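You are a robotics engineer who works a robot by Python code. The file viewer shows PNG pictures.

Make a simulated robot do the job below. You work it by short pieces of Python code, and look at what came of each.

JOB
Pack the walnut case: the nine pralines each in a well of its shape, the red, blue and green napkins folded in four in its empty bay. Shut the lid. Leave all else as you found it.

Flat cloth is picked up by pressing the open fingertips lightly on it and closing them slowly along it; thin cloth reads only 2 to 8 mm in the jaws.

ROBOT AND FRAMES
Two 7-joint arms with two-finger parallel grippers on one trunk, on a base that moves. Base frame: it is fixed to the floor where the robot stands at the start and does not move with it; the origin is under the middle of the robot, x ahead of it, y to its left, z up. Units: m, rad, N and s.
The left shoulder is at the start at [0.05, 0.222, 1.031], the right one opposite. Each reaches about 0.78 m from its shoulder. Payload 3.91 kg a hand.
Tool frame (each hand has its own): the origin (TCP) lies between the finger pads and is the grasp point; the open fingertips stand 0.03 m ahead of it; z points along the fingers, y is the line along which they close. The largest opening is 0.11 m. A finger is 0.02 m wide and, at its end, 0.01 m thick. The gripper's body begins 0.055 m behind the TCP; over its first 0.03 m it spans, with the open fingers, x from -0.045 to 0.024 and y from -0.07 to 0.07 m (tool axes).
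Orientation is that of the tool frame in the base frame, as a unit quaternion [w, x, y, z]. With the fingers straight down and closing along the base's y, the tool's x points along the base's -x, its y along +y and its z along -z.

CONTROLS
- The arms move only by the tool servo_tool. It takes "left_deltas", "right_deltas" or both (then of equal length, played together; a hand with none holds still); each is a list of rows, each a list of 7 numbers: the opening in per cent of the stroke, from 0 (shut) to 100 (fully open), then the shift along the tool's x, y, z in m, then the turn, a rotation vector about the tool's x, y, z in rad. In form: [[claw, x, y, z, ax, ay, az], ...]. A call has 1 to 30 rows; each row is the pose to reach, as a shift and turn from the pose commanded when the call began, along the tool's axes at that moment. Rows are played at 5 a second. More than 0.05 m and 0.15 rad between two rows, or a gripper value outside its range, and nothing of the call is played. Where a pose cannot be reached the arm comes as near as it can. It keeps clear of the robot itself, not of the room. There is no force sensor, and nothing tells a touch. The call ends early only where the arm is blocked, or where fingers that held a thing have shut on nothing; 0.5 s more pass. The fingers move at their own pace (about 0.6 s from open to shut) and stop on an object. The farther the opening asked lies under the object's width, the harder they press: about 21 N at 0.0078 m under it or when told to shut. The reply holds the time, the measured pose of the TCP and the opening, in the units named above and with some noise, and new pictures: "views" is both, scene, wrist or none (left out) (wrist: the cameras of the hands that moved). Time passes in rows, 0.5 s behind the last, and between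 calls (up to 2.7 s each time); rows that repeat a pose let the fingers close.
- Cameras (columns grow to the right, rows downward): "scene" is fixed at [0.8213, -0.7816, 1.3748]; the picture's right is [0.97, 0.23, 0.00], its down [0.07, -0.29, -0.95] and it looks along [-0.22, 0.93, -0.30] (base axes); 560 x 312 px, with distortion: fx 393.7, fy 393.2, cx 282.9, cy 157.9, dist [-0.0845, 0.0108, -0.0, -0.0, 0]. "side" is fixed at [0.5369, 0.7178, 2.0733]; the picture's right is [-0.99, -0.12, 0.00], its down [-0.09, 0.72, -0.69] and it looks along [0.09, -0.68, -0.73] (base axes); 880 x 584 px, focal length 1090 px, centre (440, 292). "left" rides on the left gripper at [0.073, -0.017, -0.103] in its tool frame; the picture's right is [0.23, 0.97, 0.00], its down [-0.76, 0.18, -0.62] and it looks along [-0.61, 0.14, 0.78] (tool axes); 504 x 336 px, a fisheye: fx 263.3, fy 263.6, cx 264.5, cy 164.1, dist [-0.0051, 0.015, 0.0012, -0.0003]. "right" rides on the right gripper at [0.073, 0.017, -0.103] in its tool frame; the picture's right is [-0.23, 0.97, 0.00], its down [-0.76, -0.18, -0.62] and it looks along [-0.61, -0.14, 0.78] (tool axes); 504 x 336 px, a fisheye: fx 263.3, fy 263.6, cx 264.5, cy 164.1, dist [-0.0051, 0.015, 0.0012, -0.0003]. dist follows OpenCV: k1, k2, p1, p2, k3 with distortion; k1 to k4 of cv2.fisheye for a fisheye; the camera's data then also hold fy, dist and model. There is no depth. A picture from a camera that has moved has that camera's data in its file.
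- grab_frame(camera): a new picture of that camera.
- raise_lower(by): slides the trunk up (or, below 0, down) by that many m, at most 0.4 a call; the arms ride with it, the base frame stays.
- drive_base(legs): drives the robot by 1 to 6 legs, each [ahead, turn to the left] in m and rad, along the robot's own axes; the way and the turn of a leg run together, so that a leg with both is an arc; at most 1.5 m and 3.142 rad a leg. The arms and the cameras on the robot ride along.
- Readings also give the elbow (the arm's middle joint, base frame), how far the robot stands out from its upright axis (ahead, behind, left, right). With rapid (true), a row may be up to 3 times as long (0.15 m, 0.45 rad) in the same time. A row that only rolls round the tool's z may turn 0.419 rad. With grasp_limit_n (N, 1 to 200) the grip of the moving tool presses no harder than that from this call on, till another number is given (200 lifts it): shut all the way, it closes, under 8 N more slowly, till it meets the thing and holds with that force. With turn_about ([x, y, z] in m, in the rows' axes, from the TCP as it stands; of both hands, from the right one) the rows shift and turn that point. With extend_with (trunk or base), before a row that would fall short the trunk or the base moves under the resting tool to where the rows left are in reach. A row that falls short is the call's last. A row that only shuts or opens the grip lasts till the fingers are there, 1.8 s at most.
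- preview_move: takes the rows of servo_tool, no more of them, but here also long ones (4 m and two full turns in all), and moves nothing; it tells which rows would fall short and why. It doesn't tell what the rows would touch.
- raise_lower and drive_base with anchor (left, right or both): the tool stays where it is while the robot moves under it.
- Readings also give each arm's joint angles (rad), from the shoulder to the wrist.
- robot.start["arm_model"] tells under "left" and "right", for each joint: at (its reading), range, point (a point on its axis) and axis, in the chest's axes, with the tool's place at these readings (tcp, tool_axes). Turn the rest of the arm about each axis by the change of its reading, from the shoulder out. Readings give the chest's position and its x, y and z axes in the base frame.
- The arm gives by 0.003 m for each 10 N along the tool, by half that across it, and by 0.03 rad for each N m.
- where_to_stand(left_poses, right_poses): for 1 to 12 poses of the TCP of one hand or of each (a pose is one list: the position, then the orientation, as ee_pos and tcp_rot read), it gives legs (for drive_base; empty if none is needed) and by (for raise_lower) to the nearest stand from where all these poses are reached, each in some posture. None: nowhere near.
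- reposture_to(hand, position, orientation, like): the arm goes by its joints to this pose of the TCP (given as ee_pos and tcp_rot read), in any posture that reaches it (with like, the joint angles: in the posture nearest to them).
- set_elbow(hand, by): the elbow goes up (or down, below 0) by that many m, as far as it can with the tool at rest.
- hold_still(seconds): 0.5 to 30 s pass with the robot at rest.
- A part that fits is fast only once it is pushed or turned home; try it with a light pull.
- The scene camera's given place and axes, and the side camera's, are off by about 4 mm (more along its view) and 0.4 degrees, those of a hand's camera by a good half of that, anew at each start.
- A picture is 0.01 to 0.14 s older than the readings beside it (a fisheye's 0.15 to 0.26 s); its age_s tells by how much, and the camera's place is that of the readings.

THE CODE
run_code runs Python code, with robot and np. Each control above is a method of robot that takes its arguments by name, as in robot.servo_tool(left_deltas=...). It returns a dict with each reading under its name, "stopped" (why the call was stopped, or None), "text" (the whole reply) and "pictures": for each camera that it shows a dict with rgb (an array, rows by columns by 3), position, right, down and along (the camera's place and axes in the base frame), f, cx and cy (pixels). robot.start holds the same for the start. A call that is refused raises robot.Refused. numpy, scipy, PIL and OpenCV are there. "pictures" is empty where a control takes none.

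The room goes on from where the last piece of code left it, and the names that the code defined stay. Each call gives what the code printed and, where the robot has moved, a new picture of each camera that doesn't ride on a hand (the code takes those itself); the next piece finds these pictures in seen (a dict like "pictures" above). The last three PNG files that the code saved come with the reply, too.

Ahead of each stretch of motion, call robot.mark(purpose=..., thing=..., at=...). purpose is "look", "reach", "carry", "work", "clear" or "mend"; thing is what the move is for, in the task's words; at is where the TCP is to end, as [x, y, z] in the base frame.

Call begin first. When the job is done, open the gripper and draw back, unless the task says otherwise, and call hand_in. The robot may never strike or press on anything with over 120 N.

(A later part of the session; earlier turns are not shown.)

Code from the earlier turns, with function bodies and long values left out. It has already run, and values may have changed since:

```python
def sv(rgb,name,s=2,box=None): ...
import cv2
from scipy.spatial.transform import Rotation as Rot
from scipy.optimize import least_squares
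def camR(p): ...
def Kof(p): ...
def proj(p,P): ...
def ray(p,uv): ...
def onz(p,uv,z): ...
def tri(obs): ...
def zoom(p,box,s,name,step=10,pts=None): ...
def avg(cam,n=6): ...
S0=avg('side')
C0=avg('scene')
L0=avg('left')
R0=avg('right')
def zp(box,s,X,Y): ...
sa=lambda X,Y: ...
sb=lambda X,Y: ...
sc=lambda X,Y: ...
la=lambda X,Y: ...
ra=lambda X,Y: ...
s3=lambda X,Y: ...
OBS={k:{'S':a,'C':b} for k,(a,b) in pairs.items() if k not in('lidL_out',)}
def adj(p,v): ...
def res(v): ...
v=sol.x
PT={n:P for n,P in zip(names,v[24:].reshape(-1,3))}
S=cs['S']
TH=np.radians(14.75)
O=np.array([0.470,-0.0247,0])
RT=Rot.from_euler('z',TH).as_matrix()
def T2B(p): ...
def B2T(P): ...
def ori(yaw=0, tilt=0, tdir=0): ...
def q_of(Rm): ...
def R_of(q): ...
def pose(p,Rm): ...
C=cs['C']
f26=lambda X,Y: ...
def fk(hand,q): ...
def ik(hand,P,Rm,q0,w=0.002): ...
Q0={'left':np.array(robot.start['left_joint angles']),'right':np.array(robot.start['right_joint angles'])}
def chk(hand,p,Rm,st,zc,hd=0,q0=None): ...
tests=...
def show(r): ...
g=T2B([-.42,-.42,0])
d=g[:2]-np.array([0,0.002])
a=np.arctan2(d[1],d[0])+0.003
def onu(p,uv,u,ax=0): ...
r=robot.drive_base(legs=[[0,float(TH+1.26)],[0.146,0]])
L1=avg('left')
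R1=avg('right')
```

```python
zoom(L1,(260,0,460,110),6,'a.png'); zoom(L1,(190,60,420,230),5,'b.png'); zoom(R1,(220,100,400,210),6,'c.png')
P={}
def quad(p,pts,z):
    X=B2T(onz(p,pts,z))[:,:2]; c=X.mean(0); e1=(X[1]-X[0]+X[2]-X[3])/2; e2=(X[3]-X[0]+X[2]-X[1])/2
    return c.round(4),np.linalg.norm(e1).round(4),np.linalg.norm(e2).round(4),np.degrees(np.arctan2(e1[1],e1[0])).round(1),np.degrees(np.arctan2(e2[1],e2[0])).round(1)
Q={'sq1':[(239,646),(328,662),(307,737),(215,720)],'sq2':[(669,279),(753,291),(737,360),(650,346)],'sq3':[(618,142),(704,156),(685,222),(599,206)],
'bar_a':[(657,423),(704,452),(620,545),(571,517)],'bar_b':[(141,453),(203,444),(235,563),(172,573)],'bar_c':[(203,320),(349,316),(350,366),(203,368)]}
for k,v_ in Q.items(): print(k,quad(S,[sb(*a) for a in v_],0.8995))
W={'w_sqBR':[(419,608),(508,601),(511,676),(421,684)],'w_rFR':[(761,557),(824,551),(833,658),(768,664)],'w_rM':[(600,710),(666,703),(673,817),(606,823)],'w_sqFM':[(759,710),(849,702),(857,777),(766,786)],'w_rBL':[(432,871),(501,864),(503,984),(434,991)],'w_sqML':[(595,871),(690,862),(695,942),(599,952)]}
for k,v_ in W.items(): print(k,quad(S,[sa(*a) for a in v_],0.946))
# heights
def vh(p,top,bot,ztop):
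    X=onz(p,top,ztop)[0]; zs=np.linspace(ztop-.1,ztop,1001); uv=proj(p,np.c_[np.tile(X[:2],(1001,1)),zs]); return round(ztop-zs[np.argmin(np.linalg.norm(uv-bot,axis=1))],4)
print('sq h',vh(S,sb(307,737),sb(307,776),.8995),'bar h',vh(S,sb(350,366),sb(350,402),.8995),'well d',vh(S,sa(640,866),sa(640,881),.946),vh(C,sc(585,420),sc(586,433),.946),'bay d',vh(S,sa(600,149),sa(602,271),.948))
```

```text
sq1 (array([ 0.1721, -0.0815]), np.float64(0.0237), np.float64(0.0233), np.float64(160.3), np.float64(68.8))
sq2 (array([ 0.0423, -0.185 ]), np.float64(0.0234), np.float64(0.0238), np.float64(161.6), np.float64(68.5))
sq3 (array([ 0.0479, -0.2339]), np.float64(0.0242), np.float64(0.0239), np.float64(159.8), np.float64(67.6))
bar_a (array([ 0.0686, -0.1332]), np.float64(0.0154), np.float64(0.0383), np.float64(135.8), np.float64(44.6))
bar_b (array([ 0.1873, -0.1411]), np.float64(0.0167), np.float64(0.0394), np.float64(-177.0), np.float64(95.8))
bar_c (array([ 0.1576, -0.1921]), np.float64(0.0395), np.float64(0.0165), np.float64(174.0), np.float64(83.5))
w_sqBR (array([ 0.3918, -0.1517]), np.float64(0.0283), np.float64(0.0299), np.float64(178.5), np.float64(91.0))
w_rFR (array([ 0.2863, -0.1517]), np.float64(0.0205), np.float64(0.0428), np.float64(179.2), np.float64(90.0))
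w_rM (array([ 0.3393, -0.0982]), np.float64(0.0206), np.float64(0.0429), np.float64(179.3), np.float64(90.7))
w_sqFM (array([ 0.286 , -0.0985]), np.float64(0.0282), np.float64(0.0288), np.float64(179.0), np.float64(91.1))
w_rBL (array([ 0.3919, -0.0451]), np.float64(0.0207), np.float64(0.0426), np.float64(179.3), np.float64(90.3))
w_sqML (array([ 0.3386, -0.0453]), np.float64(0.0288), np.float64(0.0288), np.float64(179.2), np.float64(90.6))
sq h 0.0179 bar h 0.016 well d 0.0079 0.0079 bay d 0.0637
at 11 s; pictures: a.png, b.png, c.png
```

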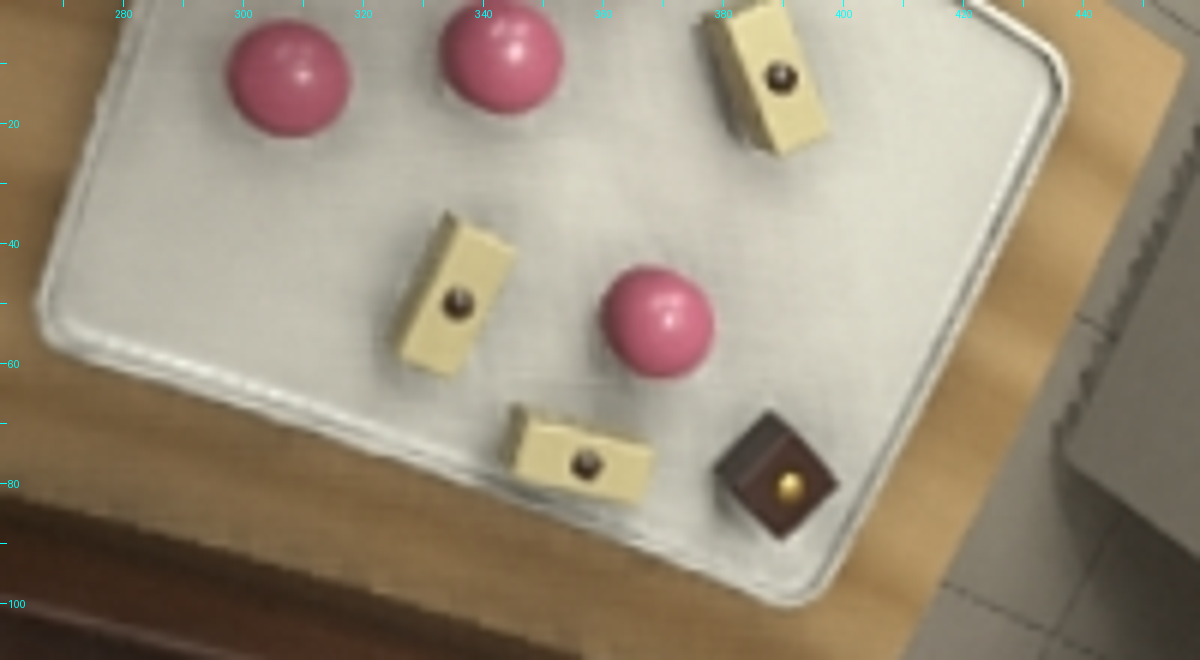

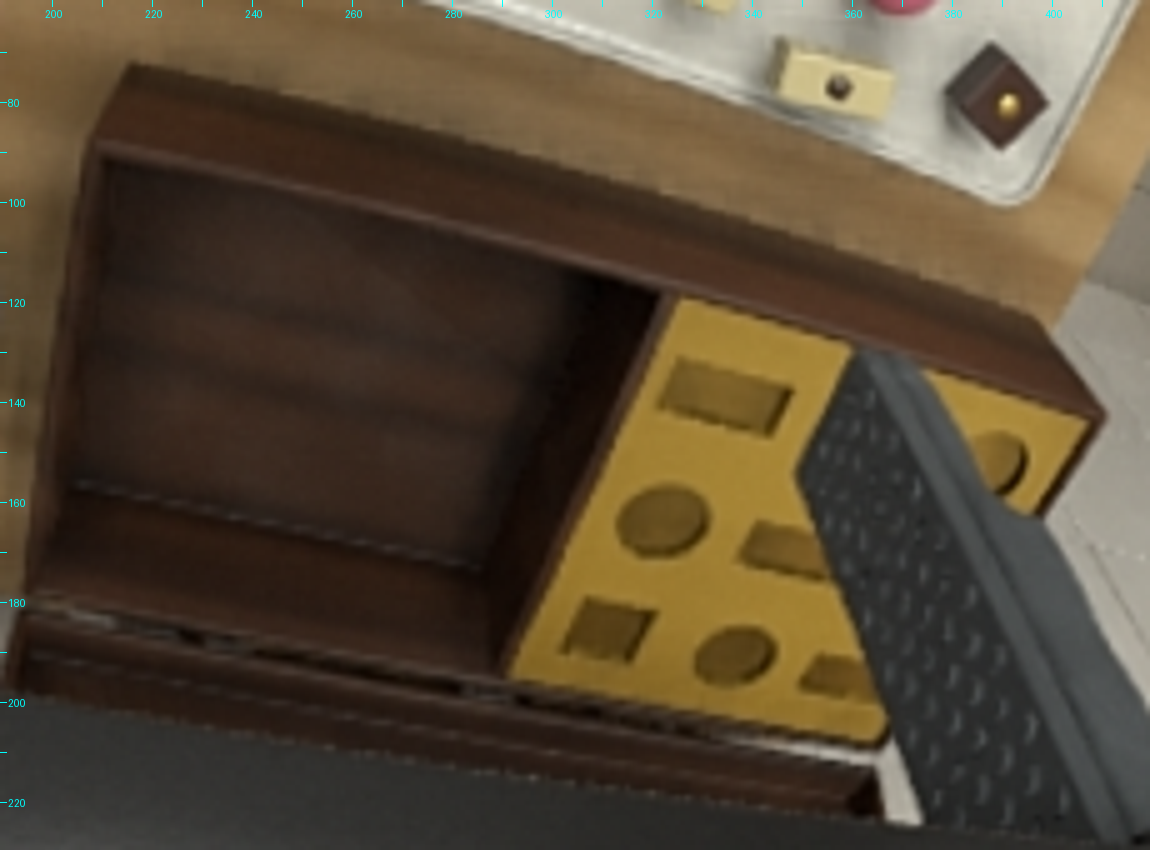

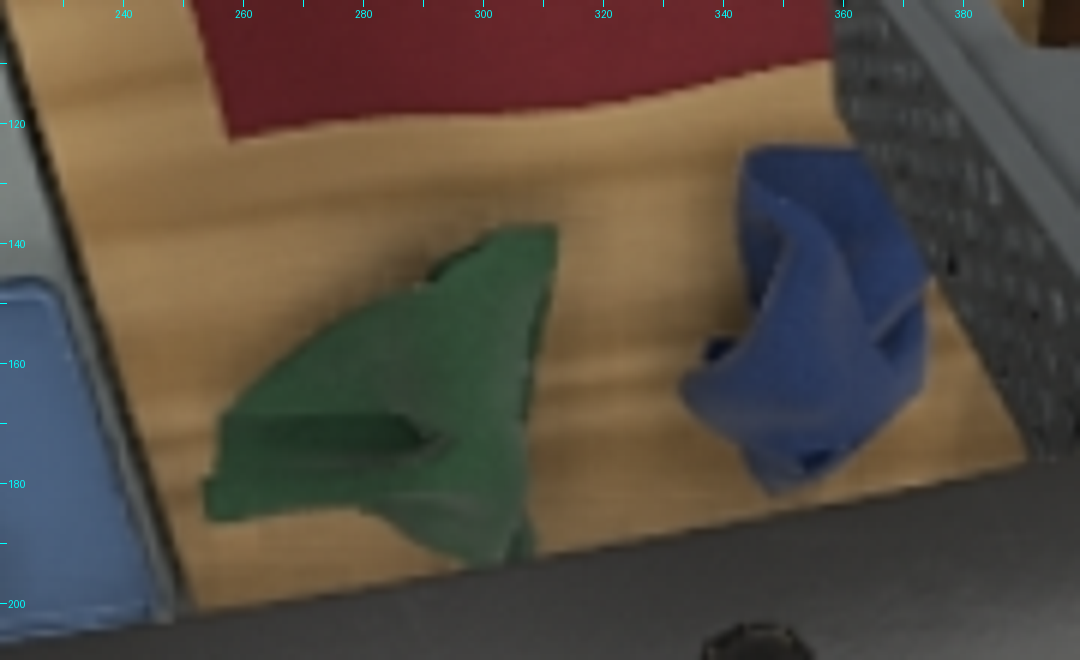

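```python
# hand-eye corrections kept in camera axes
HE={'left':np.zeros(6),'right':np.zeros(6)}
def he(p,h,e=None):
    e=HE[h] if e is None else e; M=camR(p).T
    return adj(p,np.r_[M@e[:3],M@e[3:]])
HE['left']=np.r_[camR(L0)@v[12:15],camR(L0)@v[15:18]]; HE['right']=np.r_[camR(R0)@v[18:21],camR(R0)@v[21:24]]
l1=lambda X,Y: zp((260,0),6,X,Y); l2=lambda X,Y: zp((190,60),5,X,Y)
o1={'bar_a':l1(781,77),'bar_c':l1(458,303),'bar_b':l1(586,465),'sqfar_dot':l1(790,487),'ballA':l1(658,322),'ballC':l1(289,78),'insertFR':l2(680,296),'insertFL':l2(1089,423),'insertBR':l2(506,677),'wellround3':l2(663,520),'wellround2':l2(736,655)}
for n,uv in o1.items():
    print(n,(B2T(onz(he(L1,'left'),uv,PT[n][2])[0])-B2T(PT[n]))[:2].round(4))
from scipy.spatial.transform import Slerp
CMD={}; LAST=r
def sync(hs=('left','right'),rr=None):
    rr=rr or LAST
    for h in hs:
        o=CMD[h][2] if h in CMD else rr[h+'_opening']
        CMD[h]=(B2T(rr[h+'_ee_pos']),R_of(rr[h+'_tcp_rot']),o)
sync()
def W_(p,Rm=None,o=None,v=0.045,b=0.04,w=0.14,hold=0): return dict(p=np.array(p,float),R=Rm,o=o,v=v,b=b,w=w,hold=hold)
def dense(start,wps):
    ps=[start[0]];Rs=[start[1]];os_=[start[2]]
    for x in wps:
        ps.append(x['p']);Rs.append(Rs[-1] if x['R'] is None else x['R']);os_.append(os_[-1] if x['o'] is None else x['o'])
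    n=len(wps); N=60; s=np.linspace(0,n,n*N+1); ps=np.array(ps)
    Pp=np.c_[[np.interp(s,np.arange(n+1),ps[:,k]) for k in range(3)]].T
    for i in range(1,n):
        la_=np.linalg.norm(ps[i]-ps[i-1]); lb=np.linalg.norm(ps[i+1]-ps[i]); b=wps[i-1]['b']
        if b<=0 or min(la_,lb)<1e-5: continue
        fa=min(b/la_,.5); fb=min(b/lb,.5); A=ps[i]+(ps[i-1]-ps[i])*fa; B=ps[i]+(ps[i+1]-ps[i])*fb
        m=(s>=i-fa)&(s<=i+fb); t=((s[m]-(i-fa))/(fa+fb))[:,None]; Pp[m]=(1-t)**2*A+2*t*(1-t)*ps[i]+t*t*B
    Rr_=Slerp(np.arange(n+1),Rot.from_matrix(np.array(Rs)))(s); oo=np.interp(s,np.arange(n+1),os_)
    seg=np.minimum((s[:-1]+1e-9).astype(int),n-1)
    dp=np.linalg.norm(np.diff(Pp,axis=0),axis=1); da=(Rr_[:-1].inv()*Rr_[1:]).magnitude()
    c=np.maximum(dp/np.array([x['v'] for x in wps])[seg],da/np.array([x['w'] for x in wps])[seg])+1e-6
    return s,Pp,Rr_,oo,c
def plan(**hw):
    D={h:dense(CMD[h],w) for h,w in hw.items()}
    if len(D)==2 and len(hw['left'])==len(hw['right']):
        c=np.maximum(D['left'][4],D['right'][4]); D={h:d[:4]+(c,) for h,d in D.items()}
    n=max(int(np.ceil(d[4].sum())) for d in D.values()); out={}
    # ease in and out
    wts=np.r_[.5,np.ones(max(n-1,0)),.5] if n>1 else np.ones(1); fr=np.cumsum(wts)/wts.sum()
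    for h,(s,Pp,Rr_,oo,c) in D.items():
        cc=np.r_[0,np.cumsum(c)]; ss=np.clip(np.interp(fr*cc[-1],cc,s),0,s[-1])
        Rq=Slerp(s,Rr_)(ss).as_matrix()
        out[h]=[(np.array([np.interp(x,s,Pp[:,k]) for k in range(3)]),Rq[i],float(np.interp(x,s,oo))) for i,x in enumerate(ss)]
    return out
def rows_of(h,seq):
    p0,R0_,_=CMD[h]
    return [[float(np.clip(o/0.11*100,0,100))]+[float(a) for a in R0_.T@(RT@(p-p0))]+[float(a) for a in Rot.from_matrix(R0_.T@Rm).as_rotvec()] for p,Rm,o in seq]
def play(seqs,dry=False,quiet=False,**kw):
    global LAST
    n=len(next(iter(seqs.values())))
    if dry:
        idx=np.unique(np.linspace(0,n-1,min(n,30)).round().astype(int))
        rr=robot.preview_move(**{h+'_deltas':rows_of(h,[s[i] for i in idx]) for h,s in seqs.items()}); print(n,'rows;',rr['text']); return rr
    for i in range(0,n,30):
        rr=robot.servo_tool(**{h+'_deltas':rows_of(h,s[i:i+30]) for h,s in seqs.items()},**kw); LAST=rr
        for h,s in seqs.items(): CMD[h]=s[i:i+30][-1]
        if rr['stopped']:
            print('STOPPED',rr['text']); sync(list(seqs)); raise RuntimeError('stopped')
    if not quiet:
        for h in seqs:
            print(h,n,'rows ->',B2T(rr[h+'_ee_pos']).round(4),'err mm',((B2T(rr[h+'_ee_pos'])-CMD[h][0])*1000).round(1),'deg',np.degrees(Rot.from_matrix(R_of(rr[h+'_tcp_rot'])@CMD[h][1].T).as_rotvec()@RT).round(1),'open',rr[h+'_opening'],'q',np.round(rr[h+'_joint angles'],2),'t',rr['time_s'])
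    return rr
def go(left=None,right=None,dry=False,tail=None,**kw):
    hw={h:w for h,w in (('left',left),('right',right)) if w}
    sq=plan(**hw)
    if tail:
        for o in tail:
            for h in sq: sq[h].append(sq[h][-1][:2]+(o[h] if isinstance(o,dict) else o,))
    return play(sq,dry=dry,**kw)
def mark(pur,thing,p): robot.mark(purpose=pur,thing=thing,at=[round(float(a),4) for a in T2B(p)])
def tcp_for(tip,Rm,d=0.03): return np.array(tip,float)-RT.T@Rm[:,2]*d
def pgrip(c,zb,al,tilt,low,ahead=None):
    Rm=ori(180+al,tilt,al); ahead=0.003*tilt/25 if ahead is None else ahead
    tip=np.array([c[0]+ahead*np.cos(np.radians(al)),c[1]+ahead*np.sin(np.radians(al)),zb+low+0.01*np.sin(np.radians(tilt))])
    return tcp_for(tip,Rm),Rm
ZT=0.8815; ZW=0.938
g,Rg=pgrip((.1873,-.1411),ZT,4.5,25,.007)
print(g)
wp=[W_([.17,-.22,1.09],ori(95,5,0),.08,w=.14),W_(g+[0,0,.05],Rg,.048)]
go(left=wp,dry=True)
```

```text
bar_a [0.0101 0.0013]
bar_c [0.0109 0.0009]
bar_b [0.011  0.0013]
sqfar_dot [0.011  0.0024]
ballA [0.0104 0.0007]
ballC [0.0113 0.0007]
insertFR [ 0.0108 -0.0004]
insertFL [0.0114 0.0015]
insertBR [0.012  0.0005]
wellround3 [0.0107 0.0003]
wellround2 [0.0107 0.0015]
[ 0.17765129 -0.14185937  0.91991542]
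24 rows; left hand would fall short: row 24 (row 24: joint 6, 7 at its end (1 is at the shoulder); short by 0.003 m and 2.356 rad; another posture of the arm reaches the last pose; with extend_with the robot looks for a place from which the rows are in reach)
at 11 s; pictures: scene, side
```

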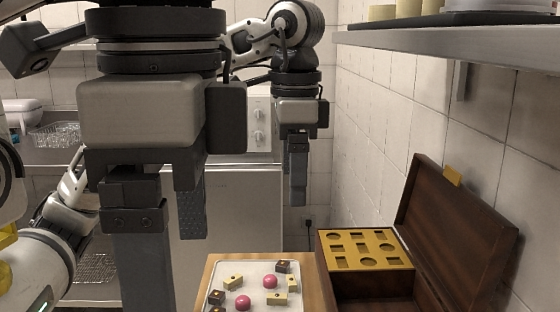

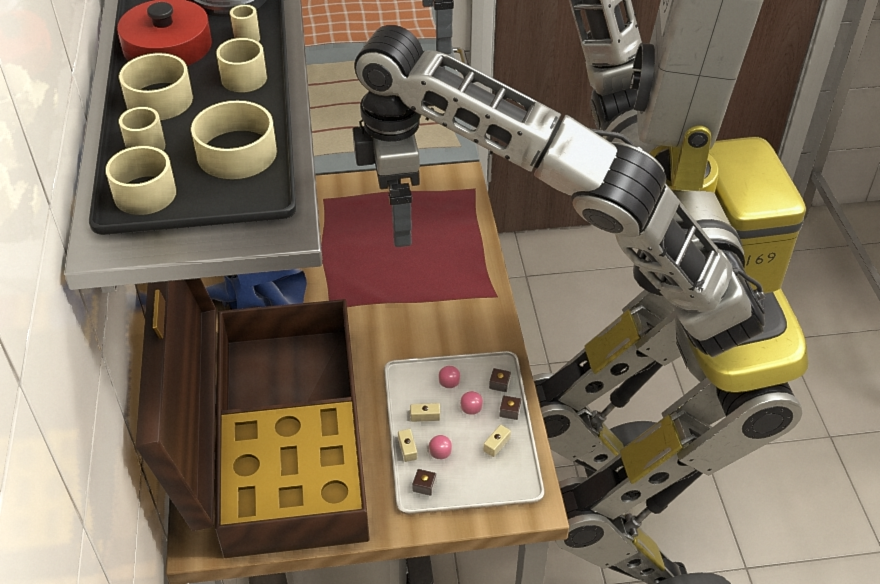

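```python
def cur(cam,n=4):
    p=avg(cam,n)
    if cam=='side': q=dict(S); q['rgb']=p['rgb']; return q
    if cam=='scene': q=dict(C); q['rgb']=p['rgb']; return q
    q=he(p,cam); q['raw']=p; return q
def tips(rr,h):
    P_=np.array(rr[h+'_ee_pos']); Rm=R_of(rr[h+'_tcp_rot']); o=rr[h+'_opening']/2
    return np.array([P_+Rm@np.array([x,y,.03]) for y in (-o,o) for x in (-.01,.01)])
S1=cur('side'); C1=cur('scene'); rr=robot.grab_frame(camera='left'); print(rr.keys())
L1b=avg('left')
print(np.abs(L1b['rgb'].astype(float)-L1['rgb']).mean(), L1b['position']-L1['position'])
zoom(S1,(360,160,450,260),7,'a.png',pts=proj(S,tips(LAST,'left')))
zoom(C1,(260,130,340,220),7,'b.png',pts=proj(C,tips(LAST,'left')))
zoom(S0,(580,470,660,560),7,'c.png',pts=proj(S,tips(robot.start,'left')))
```

```text
dict_keys(['stopped', 'text', 'taken', 'pictures'])
2.3502456538170824 [0. 0. 0.]
at 11 s; pictures: a.png, b.png, c.png
```

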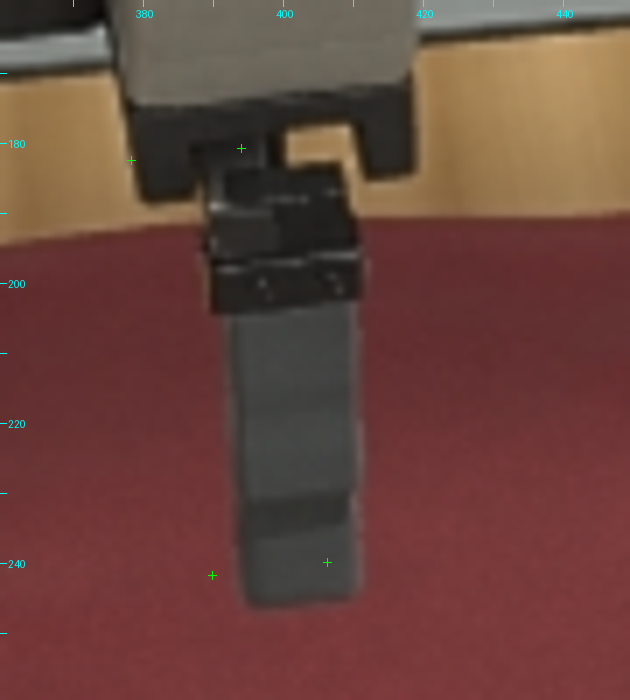

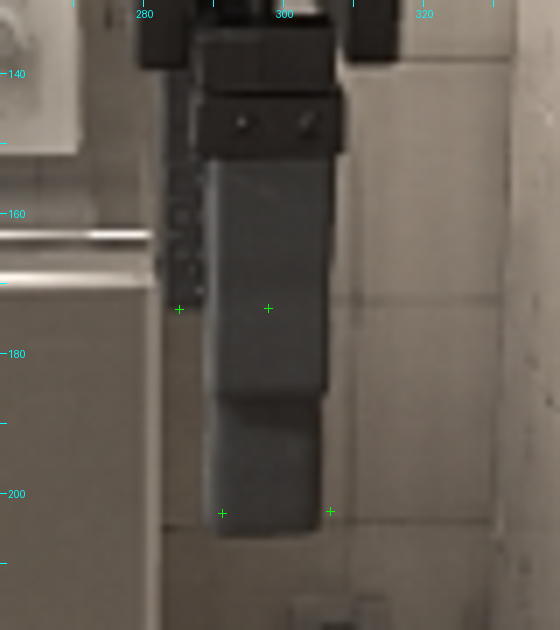

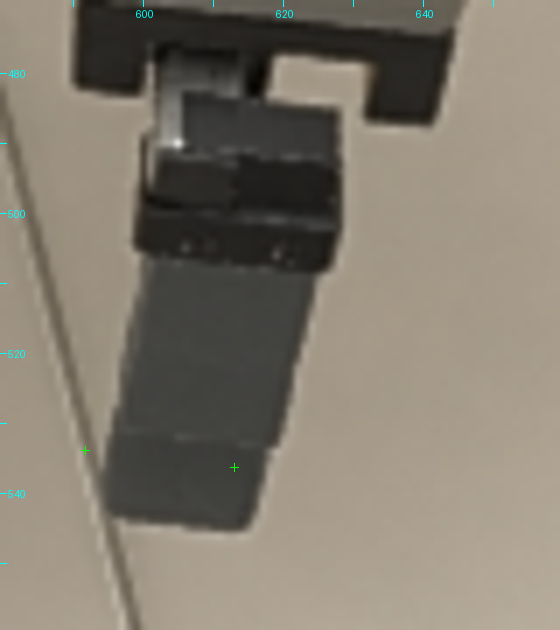

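```python
zoom(L1,(130,70,420,200),4.5,'a.png',pts=proj(L1,tips(LAST,'left')))
zoom(R1,(130,70,420,200),4.5,'b.png',pts=proj(R1,tips(LAST,'right')))
zoom(R1,(390,0,504,170),6,'c.png')
```

```text
at 11 s; pictures: a.png, b.png, c.png
```

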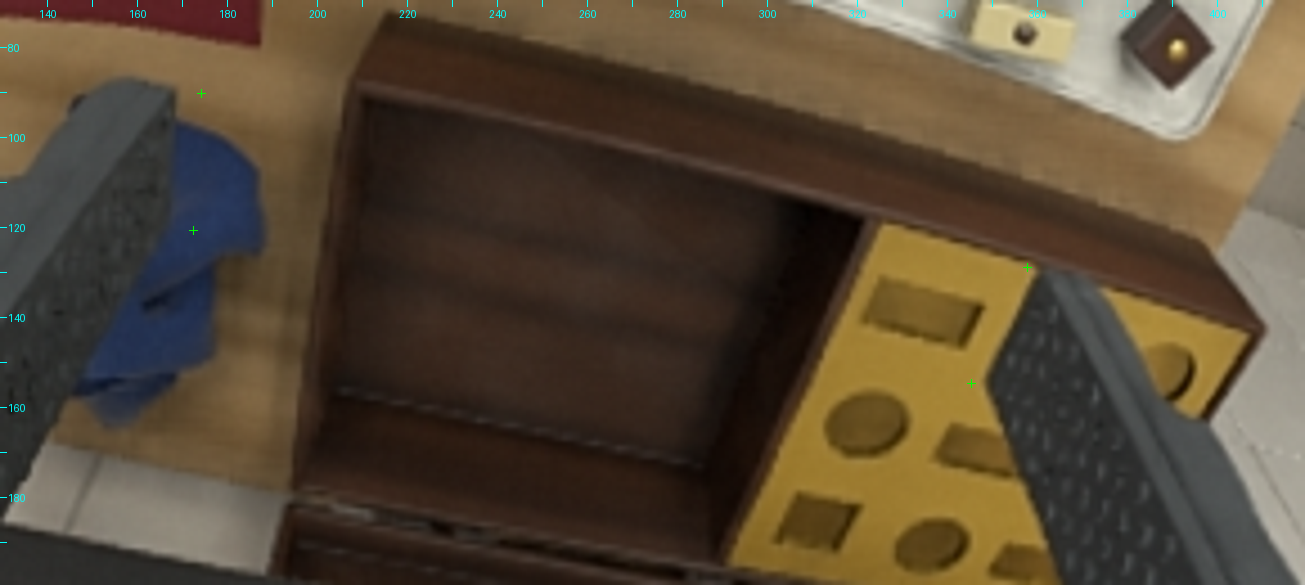

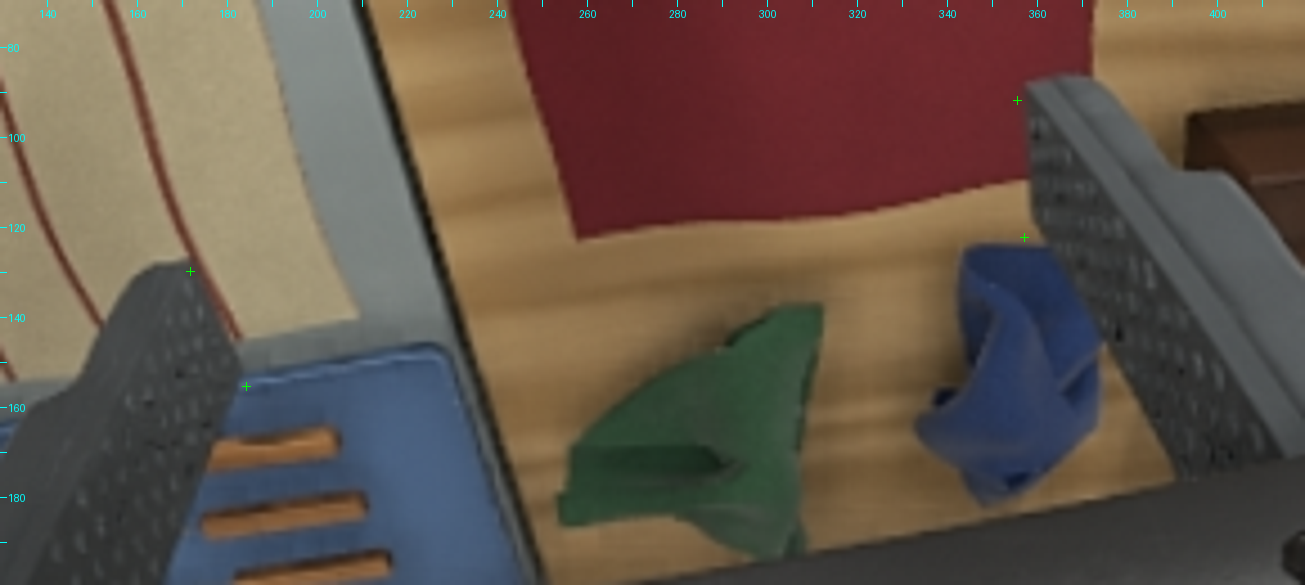

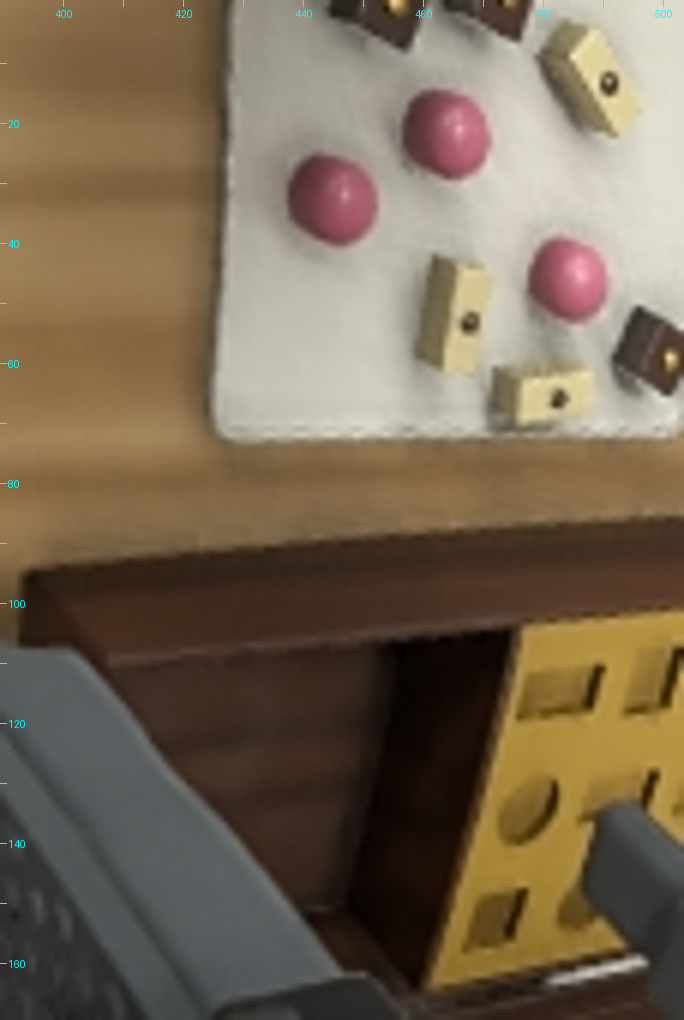

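```python
VIEWS={'S':('S',S0,0),'C':('C',C0,0),'L':('left',L0,0),'R':('right',R0,0),'L1':('left',L1,1),'R1':('right',R1,1)}
OB=[]
for n,d_ in OBS.items():
    for c,uv in d_.items(): OB.append((c,n,uv,0.7 if n.startswith(('ball','table','tab','lid','red')) else 0.35))
for n,uv in o1.items(): OB.append(('L1',n,uv,.7 if n.startswith('ball') else .4))
r6=lambda X,Y: zp((390,0),6,X,Y)
for n,uv in {'bar_a':r6(609,83),'bar_c':r6(470,321),'bar_b':r6(560,398),'sqfar_dot':r6(671,358),'ballA':r6(569,279),'ballB':r6(447,134),'ballC':r6(333,199),'insertFR':r6(523,627),'insertBR':r6(426,988),'wellround3':r6(530,808)}.items(): OB.append(('R1',n,uv,.7 if n.startswith('ball') else .4))
a45=lambda X,Y: zp((130,70),4.5,X,Y)
def tp(rr,h,t): return np.array(rr[h+'_ee_pos'])+R_of(rr[h+'_tcp_rot'])@np.array(t)
KN=[] # view, told point, stand, uv, sigma
for t,uv in (((.01,-.055,.03),a45(175,90)),((-.01,-.055,.03),a45(168,232)),((.01,.055,.03),a45(1040,270)),((-.01,.055,.03),a45(986,383))): KN.append(('L1',tp(LAST,'left',t),1,uv,1.))
for t,uv in (((.01,-.055,.03),a45(193,258)),((-.01,-.055,.03),a45(242,378)),((.01,.055,.03),a45(1026,86)),((-.01,.055,.03),a45(1032,215))): KN.append(('R1',tp(LAST,'right',t),1,uv,1.))
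KN+=[('S',tp(robot.start,'left',(-.01,.064,.029)),0,zp((580,470),7,103,515),1.2),('S',tp(robot.start,'left',(.01,.064,.029)),0,zp((580,470),7,251,531),1.2),
('S',tp(LAST,'left',(-.01,.064,.029)),1,zp((360,160),7,243,607),1.2),('S',tp(LAST,'left',(.01,.064,.029)),1,zp((360,160),7,359,599),1.2),
('C',tp(LAST,'left',(.01,-.064,.029)),1,zp((260,130),7,212,537),1.),('C',tp(LAST,'left',(-.01,-.064,.029)),1,zp((260,130),7,323,534),1.),('C',tp(LAST,'left',(.01,.055,.03)),1,zp((260,130),7,164,310),1.)]
BAx=np.zeros(27)
def BA(verbose=True,odo=0.004):
    global S,C,BAx
    nm=sorted({o[1] for o in OB})
    def cams(x):
        od=x[24:27]; Rz=Rot.from_euler('z',od[2]).as_matrix(); out={}
        for k,(c,p,st) in VIEWS.items():
            if c=='S': out[k]=adj(p,x[0:6])
            elif c=='C': out[k]=adj(p,x[6:12])
            else:
                q=he(p,c,x[12:18] if c=='left' else x[18:24])
                if st==0: q=adj(q,np.r_[Rz@q['position']-q['position']+np.r_[od[:2],0],0,0,od[2]])
                out[k]=q
        return out,Rz,od
    c0,_,_=cams(BAx)
    X0=np.array([PT[n] if n in PT else tri([(c0[o[0]],o[2]) for o in OB if o[1]==n])[0] for n in nm]); ix={n:i for i,n in enumerate(nm)}
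    byv={k:[o for o in OB if o[0]==k] for k in VIEWS}
    def f(x):
        cs_,Rz,od=cams(x); X=x[27:].reshape(-1,3); r_=[]
        for k,os_ in byv.items():
            if os_: r_.append(((proj(cs_[k],X[[ix[o[1]] for o in os_]])-np.array([o[2] for o in os_]))/np.array([o[3] for o in os_])[:,None]).ravel())
        for k,P_,st,uv,sg in KN: r_.append((proj(cs_[k],P_ if st else Rz@P_+np.r_[od[:2],0])[0]-uv)/sg)
        r_.append(x[:27]/np.r_[[.004]*3,[.007]*3,[.004]*3,[.007]*3,[.0025]*3,[.0045]*3,[.0025]*3,[.0045]*3,odo,odo,odo])
        return np.concatenate(r_)
    s=least_squares(f,np.r_[BAx,X0.ravel()],loss='soft_l1',f_scale=2.); BAx=s.x[:27]
    cs_,_,_=cams(BAx); S,C=cs_['S'],cs_['C']; HE['left']=BAx[12:18].copy(); HE['right']=BAx[18:24].copy()
    for n in nm: PT[n]=s.x[27:].reshape(-1,3)[ix[n]]
    print((BAx[:24].reshape(4,6)*1000).round(1),(BAx[24:]*1000).round(1),'cost',round(s.cost,1),'rms',np.sqrt(np.mean(s.fun**2)).round(2),'max',np.abs(s.fun).max().round(1))
    if verbose:
        for n in nm: print(n,B2T(PT[n]).round(4))
    return s
s=BA(); print(s.fun[-27-2*len(KN):-27].round(1))
```

```text
[[  5.4  -3.6  -2.2  -1.1  -6.1   0.6]
 [ -2.4   6.1  -1.4   2.3 -16.6 -13.8]
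 [  0.8  -0.5   3.    1.3   1.3  -5.3]
 [ -1.    1.    1.4  -4.8   3.5   1.1]] [ 8.6  2.  -1.3] cost 67.5 rms 0.86 max 3.3
ballA [ 0.1556 -0.1335  0.8923]
ballB [ 0.1039 -0.2001  0.8925]
ballC [ 0.1281 -0.2493  0.8919]
bar_a [ 0.0803 -0.133   0.9021]
bar_b [ 0.1982 -0.1412  0.9031]
bar_c [ 0.1684 -0.1914  0.9026]
insertBL [ 0.4327 -0.0182  0.949 ]
insertBR [ 0.4319 -0.1805  0.9493]
insertFL [ 0.2654 -0.0178  0.9485]
insertFR [ 0.2658 -0.1806  0.9487]
lidL_in [ 0.4694 -0.0136  1.1297]
redFL [ 0.0341 -0.4002  0.8816]
sq2 [ 0.0531 -0.1847  0.9019]
sq3 [ 0.0586 -0.2337  0.902 ]
sqfar_dot [ 0.1825 -0.0813  0.9031]
tabL [ 0.4764 -0.1557  1.1519]
tabR [ 0.4765 -0.2147  1.1522]
tablecorner [ 0.0115 -0.0011  0.8772]
wellround1 [ 0.2957 -0.0466  0.9466]
wellround2 [ 0.4013 -0.0993  0.9485]
wellround3 [ 0.3484 -0.1521  0.9481]
[ 2.7  0.1  2.5 -0.4 -2.4  0.5 -3.3  1.4 -0.5 -0.1  1.  -0.9 -0.3 -0.3
 -0.2  1.7 -1.3 -0.8 -1.  -0.8  3.3 -0.4  3.3 -1.1 -1.6 -0.5 -1.7 -0.3
 -1.6  0.2]
at 11 s; pictures: none, as the robot has not moved
```

```python
O=O+RT@np.array([0.0105,0,0]); sync()
def rows_of(h,seq):
    p0,R0_,_=CMD[h]; out=[]; prev=np.zeros(3)
    for p,Rm,o in seq:
        rv=Rot.from_matrix(R0_.T@Rm).as_rotvec(); n=np.linalg.norm(rv)
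        if n>1e-6:
            alt=rv*(1-2*np.pi/n)
            if np.linalg.norm(alt-prev)<np.linalg.norm(rv-prev): rv=alt
        prev=rv
        out.append([float(np.clip(o/0.11*100,0,100))]+[float(a) for a in R0_.T@(RT@(p-p0))]+[float(a) for a in rv])
    return out
g,Rg=pgrip((.1877,-.1412),ZT+.001,4.5,25,.007)
wp=[W_([.14,-.19,1.07],ori(100,0,0),.08),W_(g+[0,0,.05],Rg,.048)]
go(left=wp,dry=True)
mark('reach','praline',g)
go(left=wp[:1])
L2=avg('left'); sv(L2['rgb'],'a.png'); r2=LAST
```

```text
25 rows; every row is in reach
left 14 rows -> [ 0.1378 -0.1902  1.0706] err mm [-2.2 -0.2  0.6] deg [ 0.1 -0.2 -0. ] open 0.081 q [ 2.54  0.66 -2.19  1.59 -0.86  1.63 -0.71] t 14.7
at 15 s; pictures: scene, side, a.png
```

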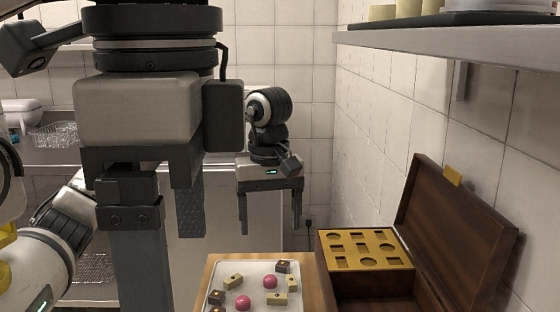

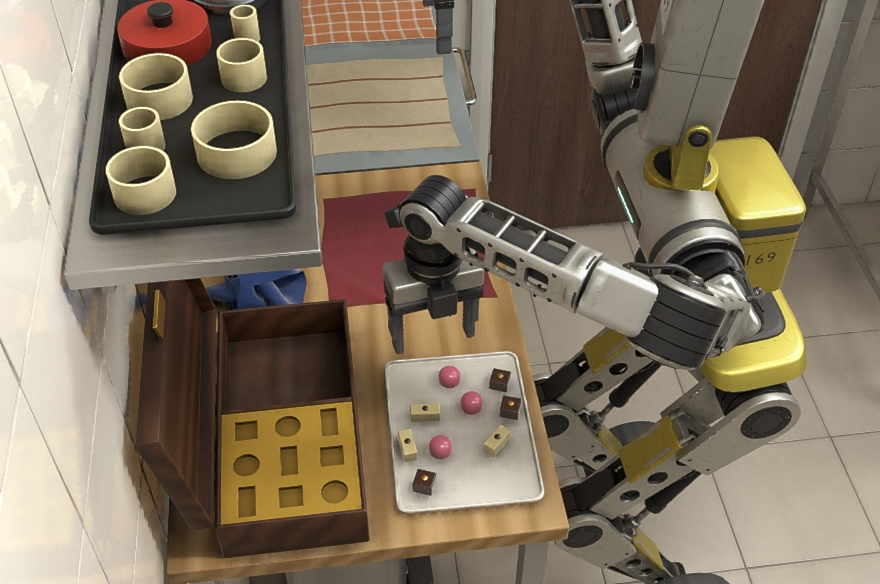

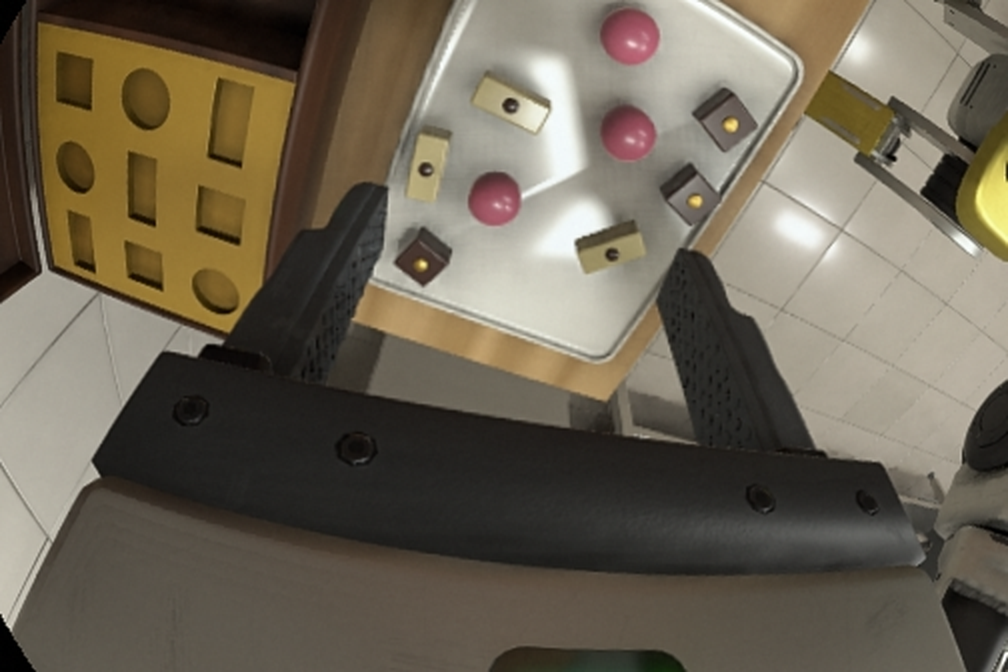

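```python
from scipy.ndimage import map_coordinates, gaussian_filter
WELL={'FL':('o',.286,-.0455),'FM':('s',.286,-.0985),'FR':('r',.286,-.1517),'ML':('s',.339,-.0455),'MM':('r',.339,-.0985),'MR':('o',.339,-.1517),'BL':('r',.392,-.0455),'BM':('o',.392,-.0985),'BR':('s',.392,-.1517)}
def outline(k):
    if k=='o':
        a=np.linspace(0,2*np.pi,32,endpoint=False); n=np.c_[np.cos(a),np.sin(a)]; return n*.0167,n
    hx,hy=(.0142,.0142) if k=='s' else (.0103,.0214); t=np.linspace(-.7,.7,8); Pp=[];N=[]
    for sg in (-1,1):
        Pp+=[(sg*hx,x*hy) for x in t]+[(x*hx,sg*hy) for x in t]; N+=[(sg,0)]*8+[(0,sg)]*8
    return np.array(Pp),np.array(N,float)
def fitwell(p,name,z=.948,c=None,rng=.004):
    k=WELL[name][0]; c=np.array(WELL[name][1:] if c is None else c,float); Pp,N=outline(k)
    g_=gaussian_filter(p['rgb'][:,:,:2].astype(float).mean(2),.6); ts=np.linspace(-rng,rng,41)
    for it in range(3):
        XY=c+Pp[:,None,:]+N[:,None,:]*ts[None,:,None]; uv=proj(p,T2B(np.c_[XY.reshape(-1,2),np.full(XY.size//2,z)]))
        I=map_coordinates(g_,[uv[:,1],uv[:,0]],order=3,mode='nearest').reshape(len(Pp),-1)
        G=np.gradient(I,axis=1); j=G[:,2:-2].argmax(1)+2; t=ts[j]; wgt=np.clip(G.max(1)/np.median(G.max(1)),0,1)
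        s_=least_squares(lambda x:(N@x[:2]+x[2]-t)*wgt,np.zeros(3),loss='soft_l1',f_scale=.0003); c=c+s_.x[:2]
    return c,s_.x[2],np.median(np.abs(s_.fun))
def blob(p,P_,kind,rad):
    uv=proj(p,P_)[0]; rp=rad/np.linalg.norm(P_-p['position'])*p['f']; im=p['rgb'].astype(float)
    yy,xx=np.mgrid[:im.shape[0],:im.shape[1]]
    for it in range(4):
        m=np.hypot(xx-uv[0],yy-uv[1])<rp
        f_={'gold':im[...,0]*.5+im[...,1]*.5-im[...,2]*.8,'dark':-(im[...,0]+im[...,1]-im[...,2]),'pink':im[...,0]-im[...,1]}[kind]
        lo,hi=np.percentile(f_[m],[25,97]); w=np.clip((f_-lo)/(hi-lo),0,1); w=np.clip((w-.3)/.3,0,1)*m
        if kind=='pink':
            from scipy.ndimage import binary_fill_holes
            w=np.maximum(w,binary_fill_holes(w>.5)&(w<=.5))
        uv=np.array([(w*xx).sum(),(w*yy).sum()])/w.sum()
    return uv
KIND={'sqfar_dot':('gold',.008),'sq2':('gold',.008),'sq3':('gold',.008),'bar_a':('dark',.0065),'bar_b':('dark',.0065),'bar_c':('dark',.0065),'ballA':('pink',.021),'ballB':('pink',.021),'ballC':('pink',.021)}
def addview(key,cam,raw,prs=(),wells=(),sg=.4):
    VIEWS.setdefault(key,(cam,raw,1))
    p=S if cam=='S' else C if cam=='C' else he(raw,cam); p=dict(p); p['rgb']=raw['rgb']; pts=[]
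    for n in prs:
        uv=blob(p,PT[n],*KIND[n]); OB.append((key,n,uv,sg*(2 if n.startswith('ball') else 1))); pts.append(uv); print(key,n,(uv-proj(p,PT[n])[0]).round(1))
    for n in wells:
        c,ds,e=fitwell(p,n); uv=proj(p,T2B([c[0],c[1],.948]))[0]; OB.append((key,'w'+n,uv,sg*.7)); pts.append(uv); print(key,n,c.round(4),round(ds*1e3,1),round(e*1e3,2))
        PT.setdefault('w'+n,T2B([c[0],c[1],.948]))
    return p,pts
OB[:]=[o for o in OB if not o[1].startswith('wellround')]
addview('S','S',S0,wells=WELL); addview('C','C',C0,wells=WELL); addview('L1','left',L1,wells=['FR','MR','BR','BM']); addview('R1','right',R1,wells=['FR','MR','BR'])
p,pts=addview('L2','left',L2,prs=KIND,wells=WELL)
zoom(p,(0,0,400,200),3.3,'a.png',pts=pts+list(proj(p,tips(r2,'left'))))
s=BA()
```

```text
S FL [ 0.2853 -0.0462] -0.3 0.07
S FM [ 0.2852 -0.0991] 0.3 0.12
S FR [ 0.2853 -0.1519] 0.1 0.15
S ML [ 0.3379 -0.0464] 0.2 0.17
S MM [ 0.3382 -0.0992] 0.1 0.12
S MR [ 0.338  -0.1521] -0.3 0.08
S BL [ 0.3905 -0.0467] 0.0 0.17
S BM [ 0.3908 -0.0995] -0.3 0.11
S BR [ 0.3903 -0.1524] 0.1 0.08
C FL [ 0.2853 -0.048 ] -0.3 0.22
C FM [ 0.2848 -0.1002] -0.0 0.18
C FR [ 0.2849 -0.1522] -0.0 0.24
C ML [ 0.3386 -0.0465] 0.3 0.21
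C MM [ 0.3385 -0.1   ] 0.1 0.11
C MR [ 0.3382 -0.1523] -0.3 0.24
C BL [ 0.392  -0.0463] 0.3 0.12
C BM [ 0.3917 -0.0984] -0.4 0.23
C BR [ 0.3916 -0.1513] 0.3 0.13
L1 FR [ 0.2863 -0.1517] 0.0 0.15
L1 MR [ 0.3389 -0.1517] -0.4 0.17
L1 BR [ 0.3914 -0.1515] 0.1 0.3
L1 BM [ 0.391  -0.0986] -0.5 0.13
R1 FR [ 0.2857 -0.1524] 0.1 0.19
R1 MR [ 0.3381 -0.152 ] -0.3 0.11
R1 BR [ 0.3913 -0.1515] 0.4 0.6
L2 sqfar_dot [-3.   8.1]
L2 sq2 [7.9 2.2]
L2 sq3 [7.6 2.8]
L2 bar_a [-0.9 -5.6]
L2 bar_b [-1.5 -4.7]
L2 bar_c [8.3 1.7]
L2 ballA [8.6 2.9]
L2 ballB [9.  2.9]
L2 ballC [9.7 3.2]
L2 FL [ 0.2901 -0.044 ] -0.8 1.18
L2 FM [ 0.2883 -0.1008] 0.2 0.7
L2 FR [ 0.2922 -0.153 ] -0.9 0.49
L2 ML [ 0.3447 -0.0475] 0.0 0.32
L2 MM [ 0.3434 -0.0999] -0.5 0.47
L2 MR [ 0.3392 -0.1516] -1.7 1.3
L2 BL [ 0.3944 -0.0464] 0.6 0.19
L2 BM [ 0.3874 -0.099 ] -2.4 0.56
L2 BR [ 0.3996 -0.1522] 0.5 0.34
[[ 13.9  -5.2  -2.3  -1.4  -4.6  -7. ]
 [ -5.1   6.3  -1.5   3.9 -15.8 -17.7]
 [  1.   -1.3   5.1  -0.7   0.9  -7.2]
 [ -1.2   0.5   2.4  -7.4   7.    1.4]] [ 9.6  3.4 -7.8] cost 461.1 rms 2.96 max 18.9
ballA [ 0.1442 -0.1344  0.8954]
ballB [ 0.092  -0.2     0.8958]
ballC [ 0.1158 -0.2494  0.8952]
bar_a [ 0.0707 -0.1343  0.9031]
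bar_b [ 0.1881 -0.1431  0.9052]
bar_c [ 0.1569 -0.192   0.9053]
insertBL [ 0.4222 -0.0209  0.9519]
insertBR [ 0.4199 -0.1823  0.9522]
insertFL [ 0.255  -0.0201  0.9501]
insertFR [ 0.2546 -0.182   0.9514]
lidL_in [ 0.459  -0.0165  1.1321]
redFL [ 0.0221 -0.399   0.8844]
sq2 [ 0.0418 -0.1845  0.905 ]
sq3 [ 0.0468 -0.2331  0.9054]
sqfar_dot [ 0.1723 -0.0821  0.9061]
tabL [ 0.4651 -0.1585  1.1539]
tabR [ 0.4647 -0.2174  1.1541]
tablecorner [ 0.0021 -0.0018  0.8796]
wBL [ 0.3904 -0.0491  0.9508]
wBM [ 0.3893 -0.1006  0.9509]
wBR [ 0.3897 -0.154   0.9519]
wFL [ 0.2859 -0.0479  0.9512]
wFM [ 0.2854 -0.1018  0.9498]
wFR [ 0.2852 -0.154   0.9508]
wML [ 0.3388 -0.0496  0.9502]
wMM [ 0.3384 -0.1017  0.9507]
wMR [ 0.3369 -0.1532  0.9507]
at 15 s; pictures: a.png
```

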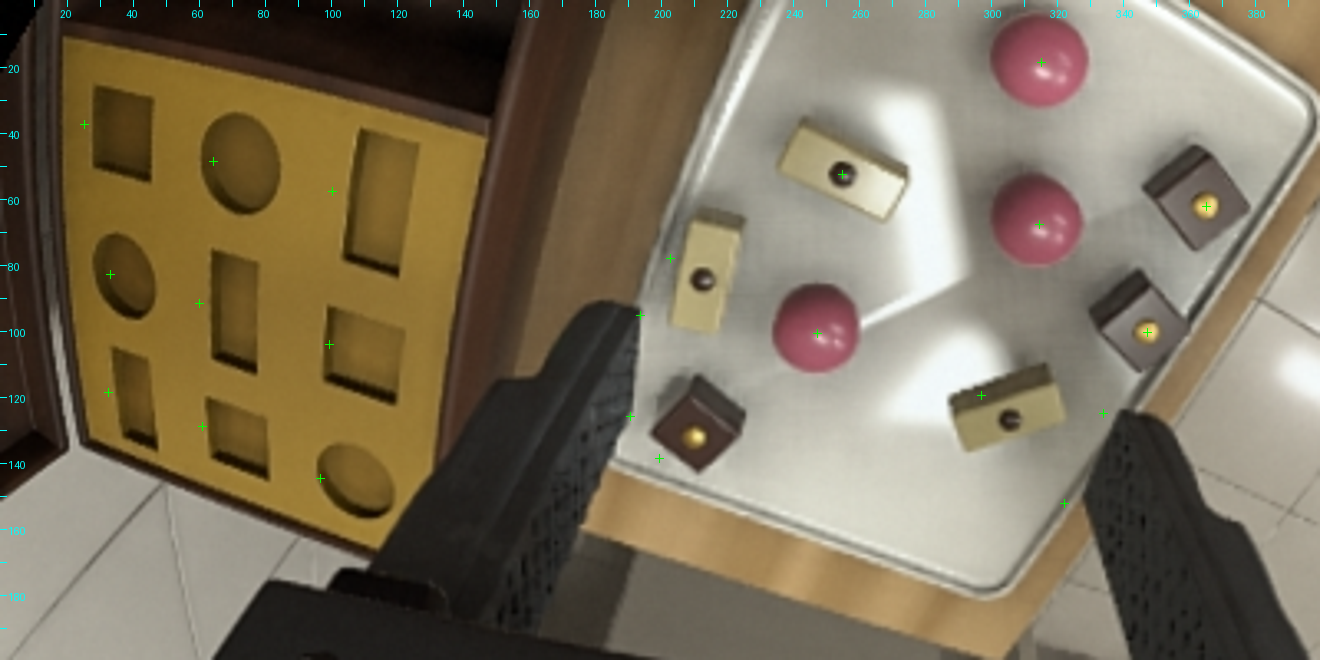

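```python
OB[:]=[o for o in OB if o[0]!='L2']
for i in range(3):
    q=robot.grab_frame(camera='left'); p=q['pictures']['left']; print(q['text'],p['position']-L2['position'],p['age_s'],[blob(p,T2B(x),'pink',.021).round(1) for x in ([.136,-.133,.892],)])
print(blob(L2,T2B([.136,-.133,.892]),'pink',.021))
print(r2['text'])
R2=avg('right'); print(R2['position']-R1['position'],R2['along']-R1['along'])
g1=lambda p:cv2.cvtColor(p['rgb'],cv2.COLOR_RGB2GRAY).astype(np.float32)
print(cv2.phaseCorrelate(g1(R1)[0:80,100:350],g1(R2)[0:80,100:350]))
print(proj(R1,T2B([.1,-.7,.877])),proj(R2,T2B([.1,-.7,.877])))
S2=cur('side'); C2=cur('scene')
zoom(S2,(370,290,500,370),7,'a.png',pts=proj(S,tips(r2,'left')))
zoom(C2,(225,170,315,245),8,'b.png',pts=proj(C,tips(r2,'left')))
```

```text
taken [-1.11022302e-16  2.77555756e-17  0.00000000e+00] 0.199 [array([247.3, 100.7])]
taken [-1.11022302e-16  2.77555756e-17  0.00000000e+00] 0.199 [array([247.3, 100.6])]
taken [-1.11022302e-16  2.77555756e-17  0.00000000e+00] 0.199 [array([247.2, 100.6])]
[247.27471104 100.61618175]
time_s: 14.7
left_ee_pos: [0.6618, -0.1709, 1.0706]
left_tcp_rot: [-0.002, 0.842, -0.539, 0.001]
left_opening: 0.081
left_joint angles: [2.543, 0.658, -2.194, 1.593, -0.859, 1.634, -0.714]
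left_elbow: [0.394, -0.067, 1.228]
right_ee_pos: [0.7109, -0.5852, 1.2538]
right_tcp_rot: [0.0, -0.145, 0.989, 0.0]
right_opening: 0.11
right_joint angles: [2.918, 0.353, -2.403, 1.162, -0.454, 2.005, -2.632]
right_elbow: [0.528, -0.761, 1.306]
left joints allow a turn about the tool's z of: [2.443, -3.84]
trunk travel left (down, up): [-0.273, 0.209]
robot x, y, heading: [0.317, -0.496, 0.292]
stands out: [0.48, 0.29, 0.47, 0.39]
chest position: [0.3166, -0.4984, 1.0322]
chest axes: [[0.9578, 0.2874, 0.0], [-0.2874, 0.9578, 0.0], [0.0, 0.0, 1.0]]
[-0.0026 -0.0006  0.0006] [0.0034 0.0009 0.0028]
((-0.3082592274919165, -0.4013539030068287), 0.6387418433189392)
[[214.47469277  49.82936261]] [[214.60841998  49.93971522]]
at 15 s; pictures: a.png, b.png
```

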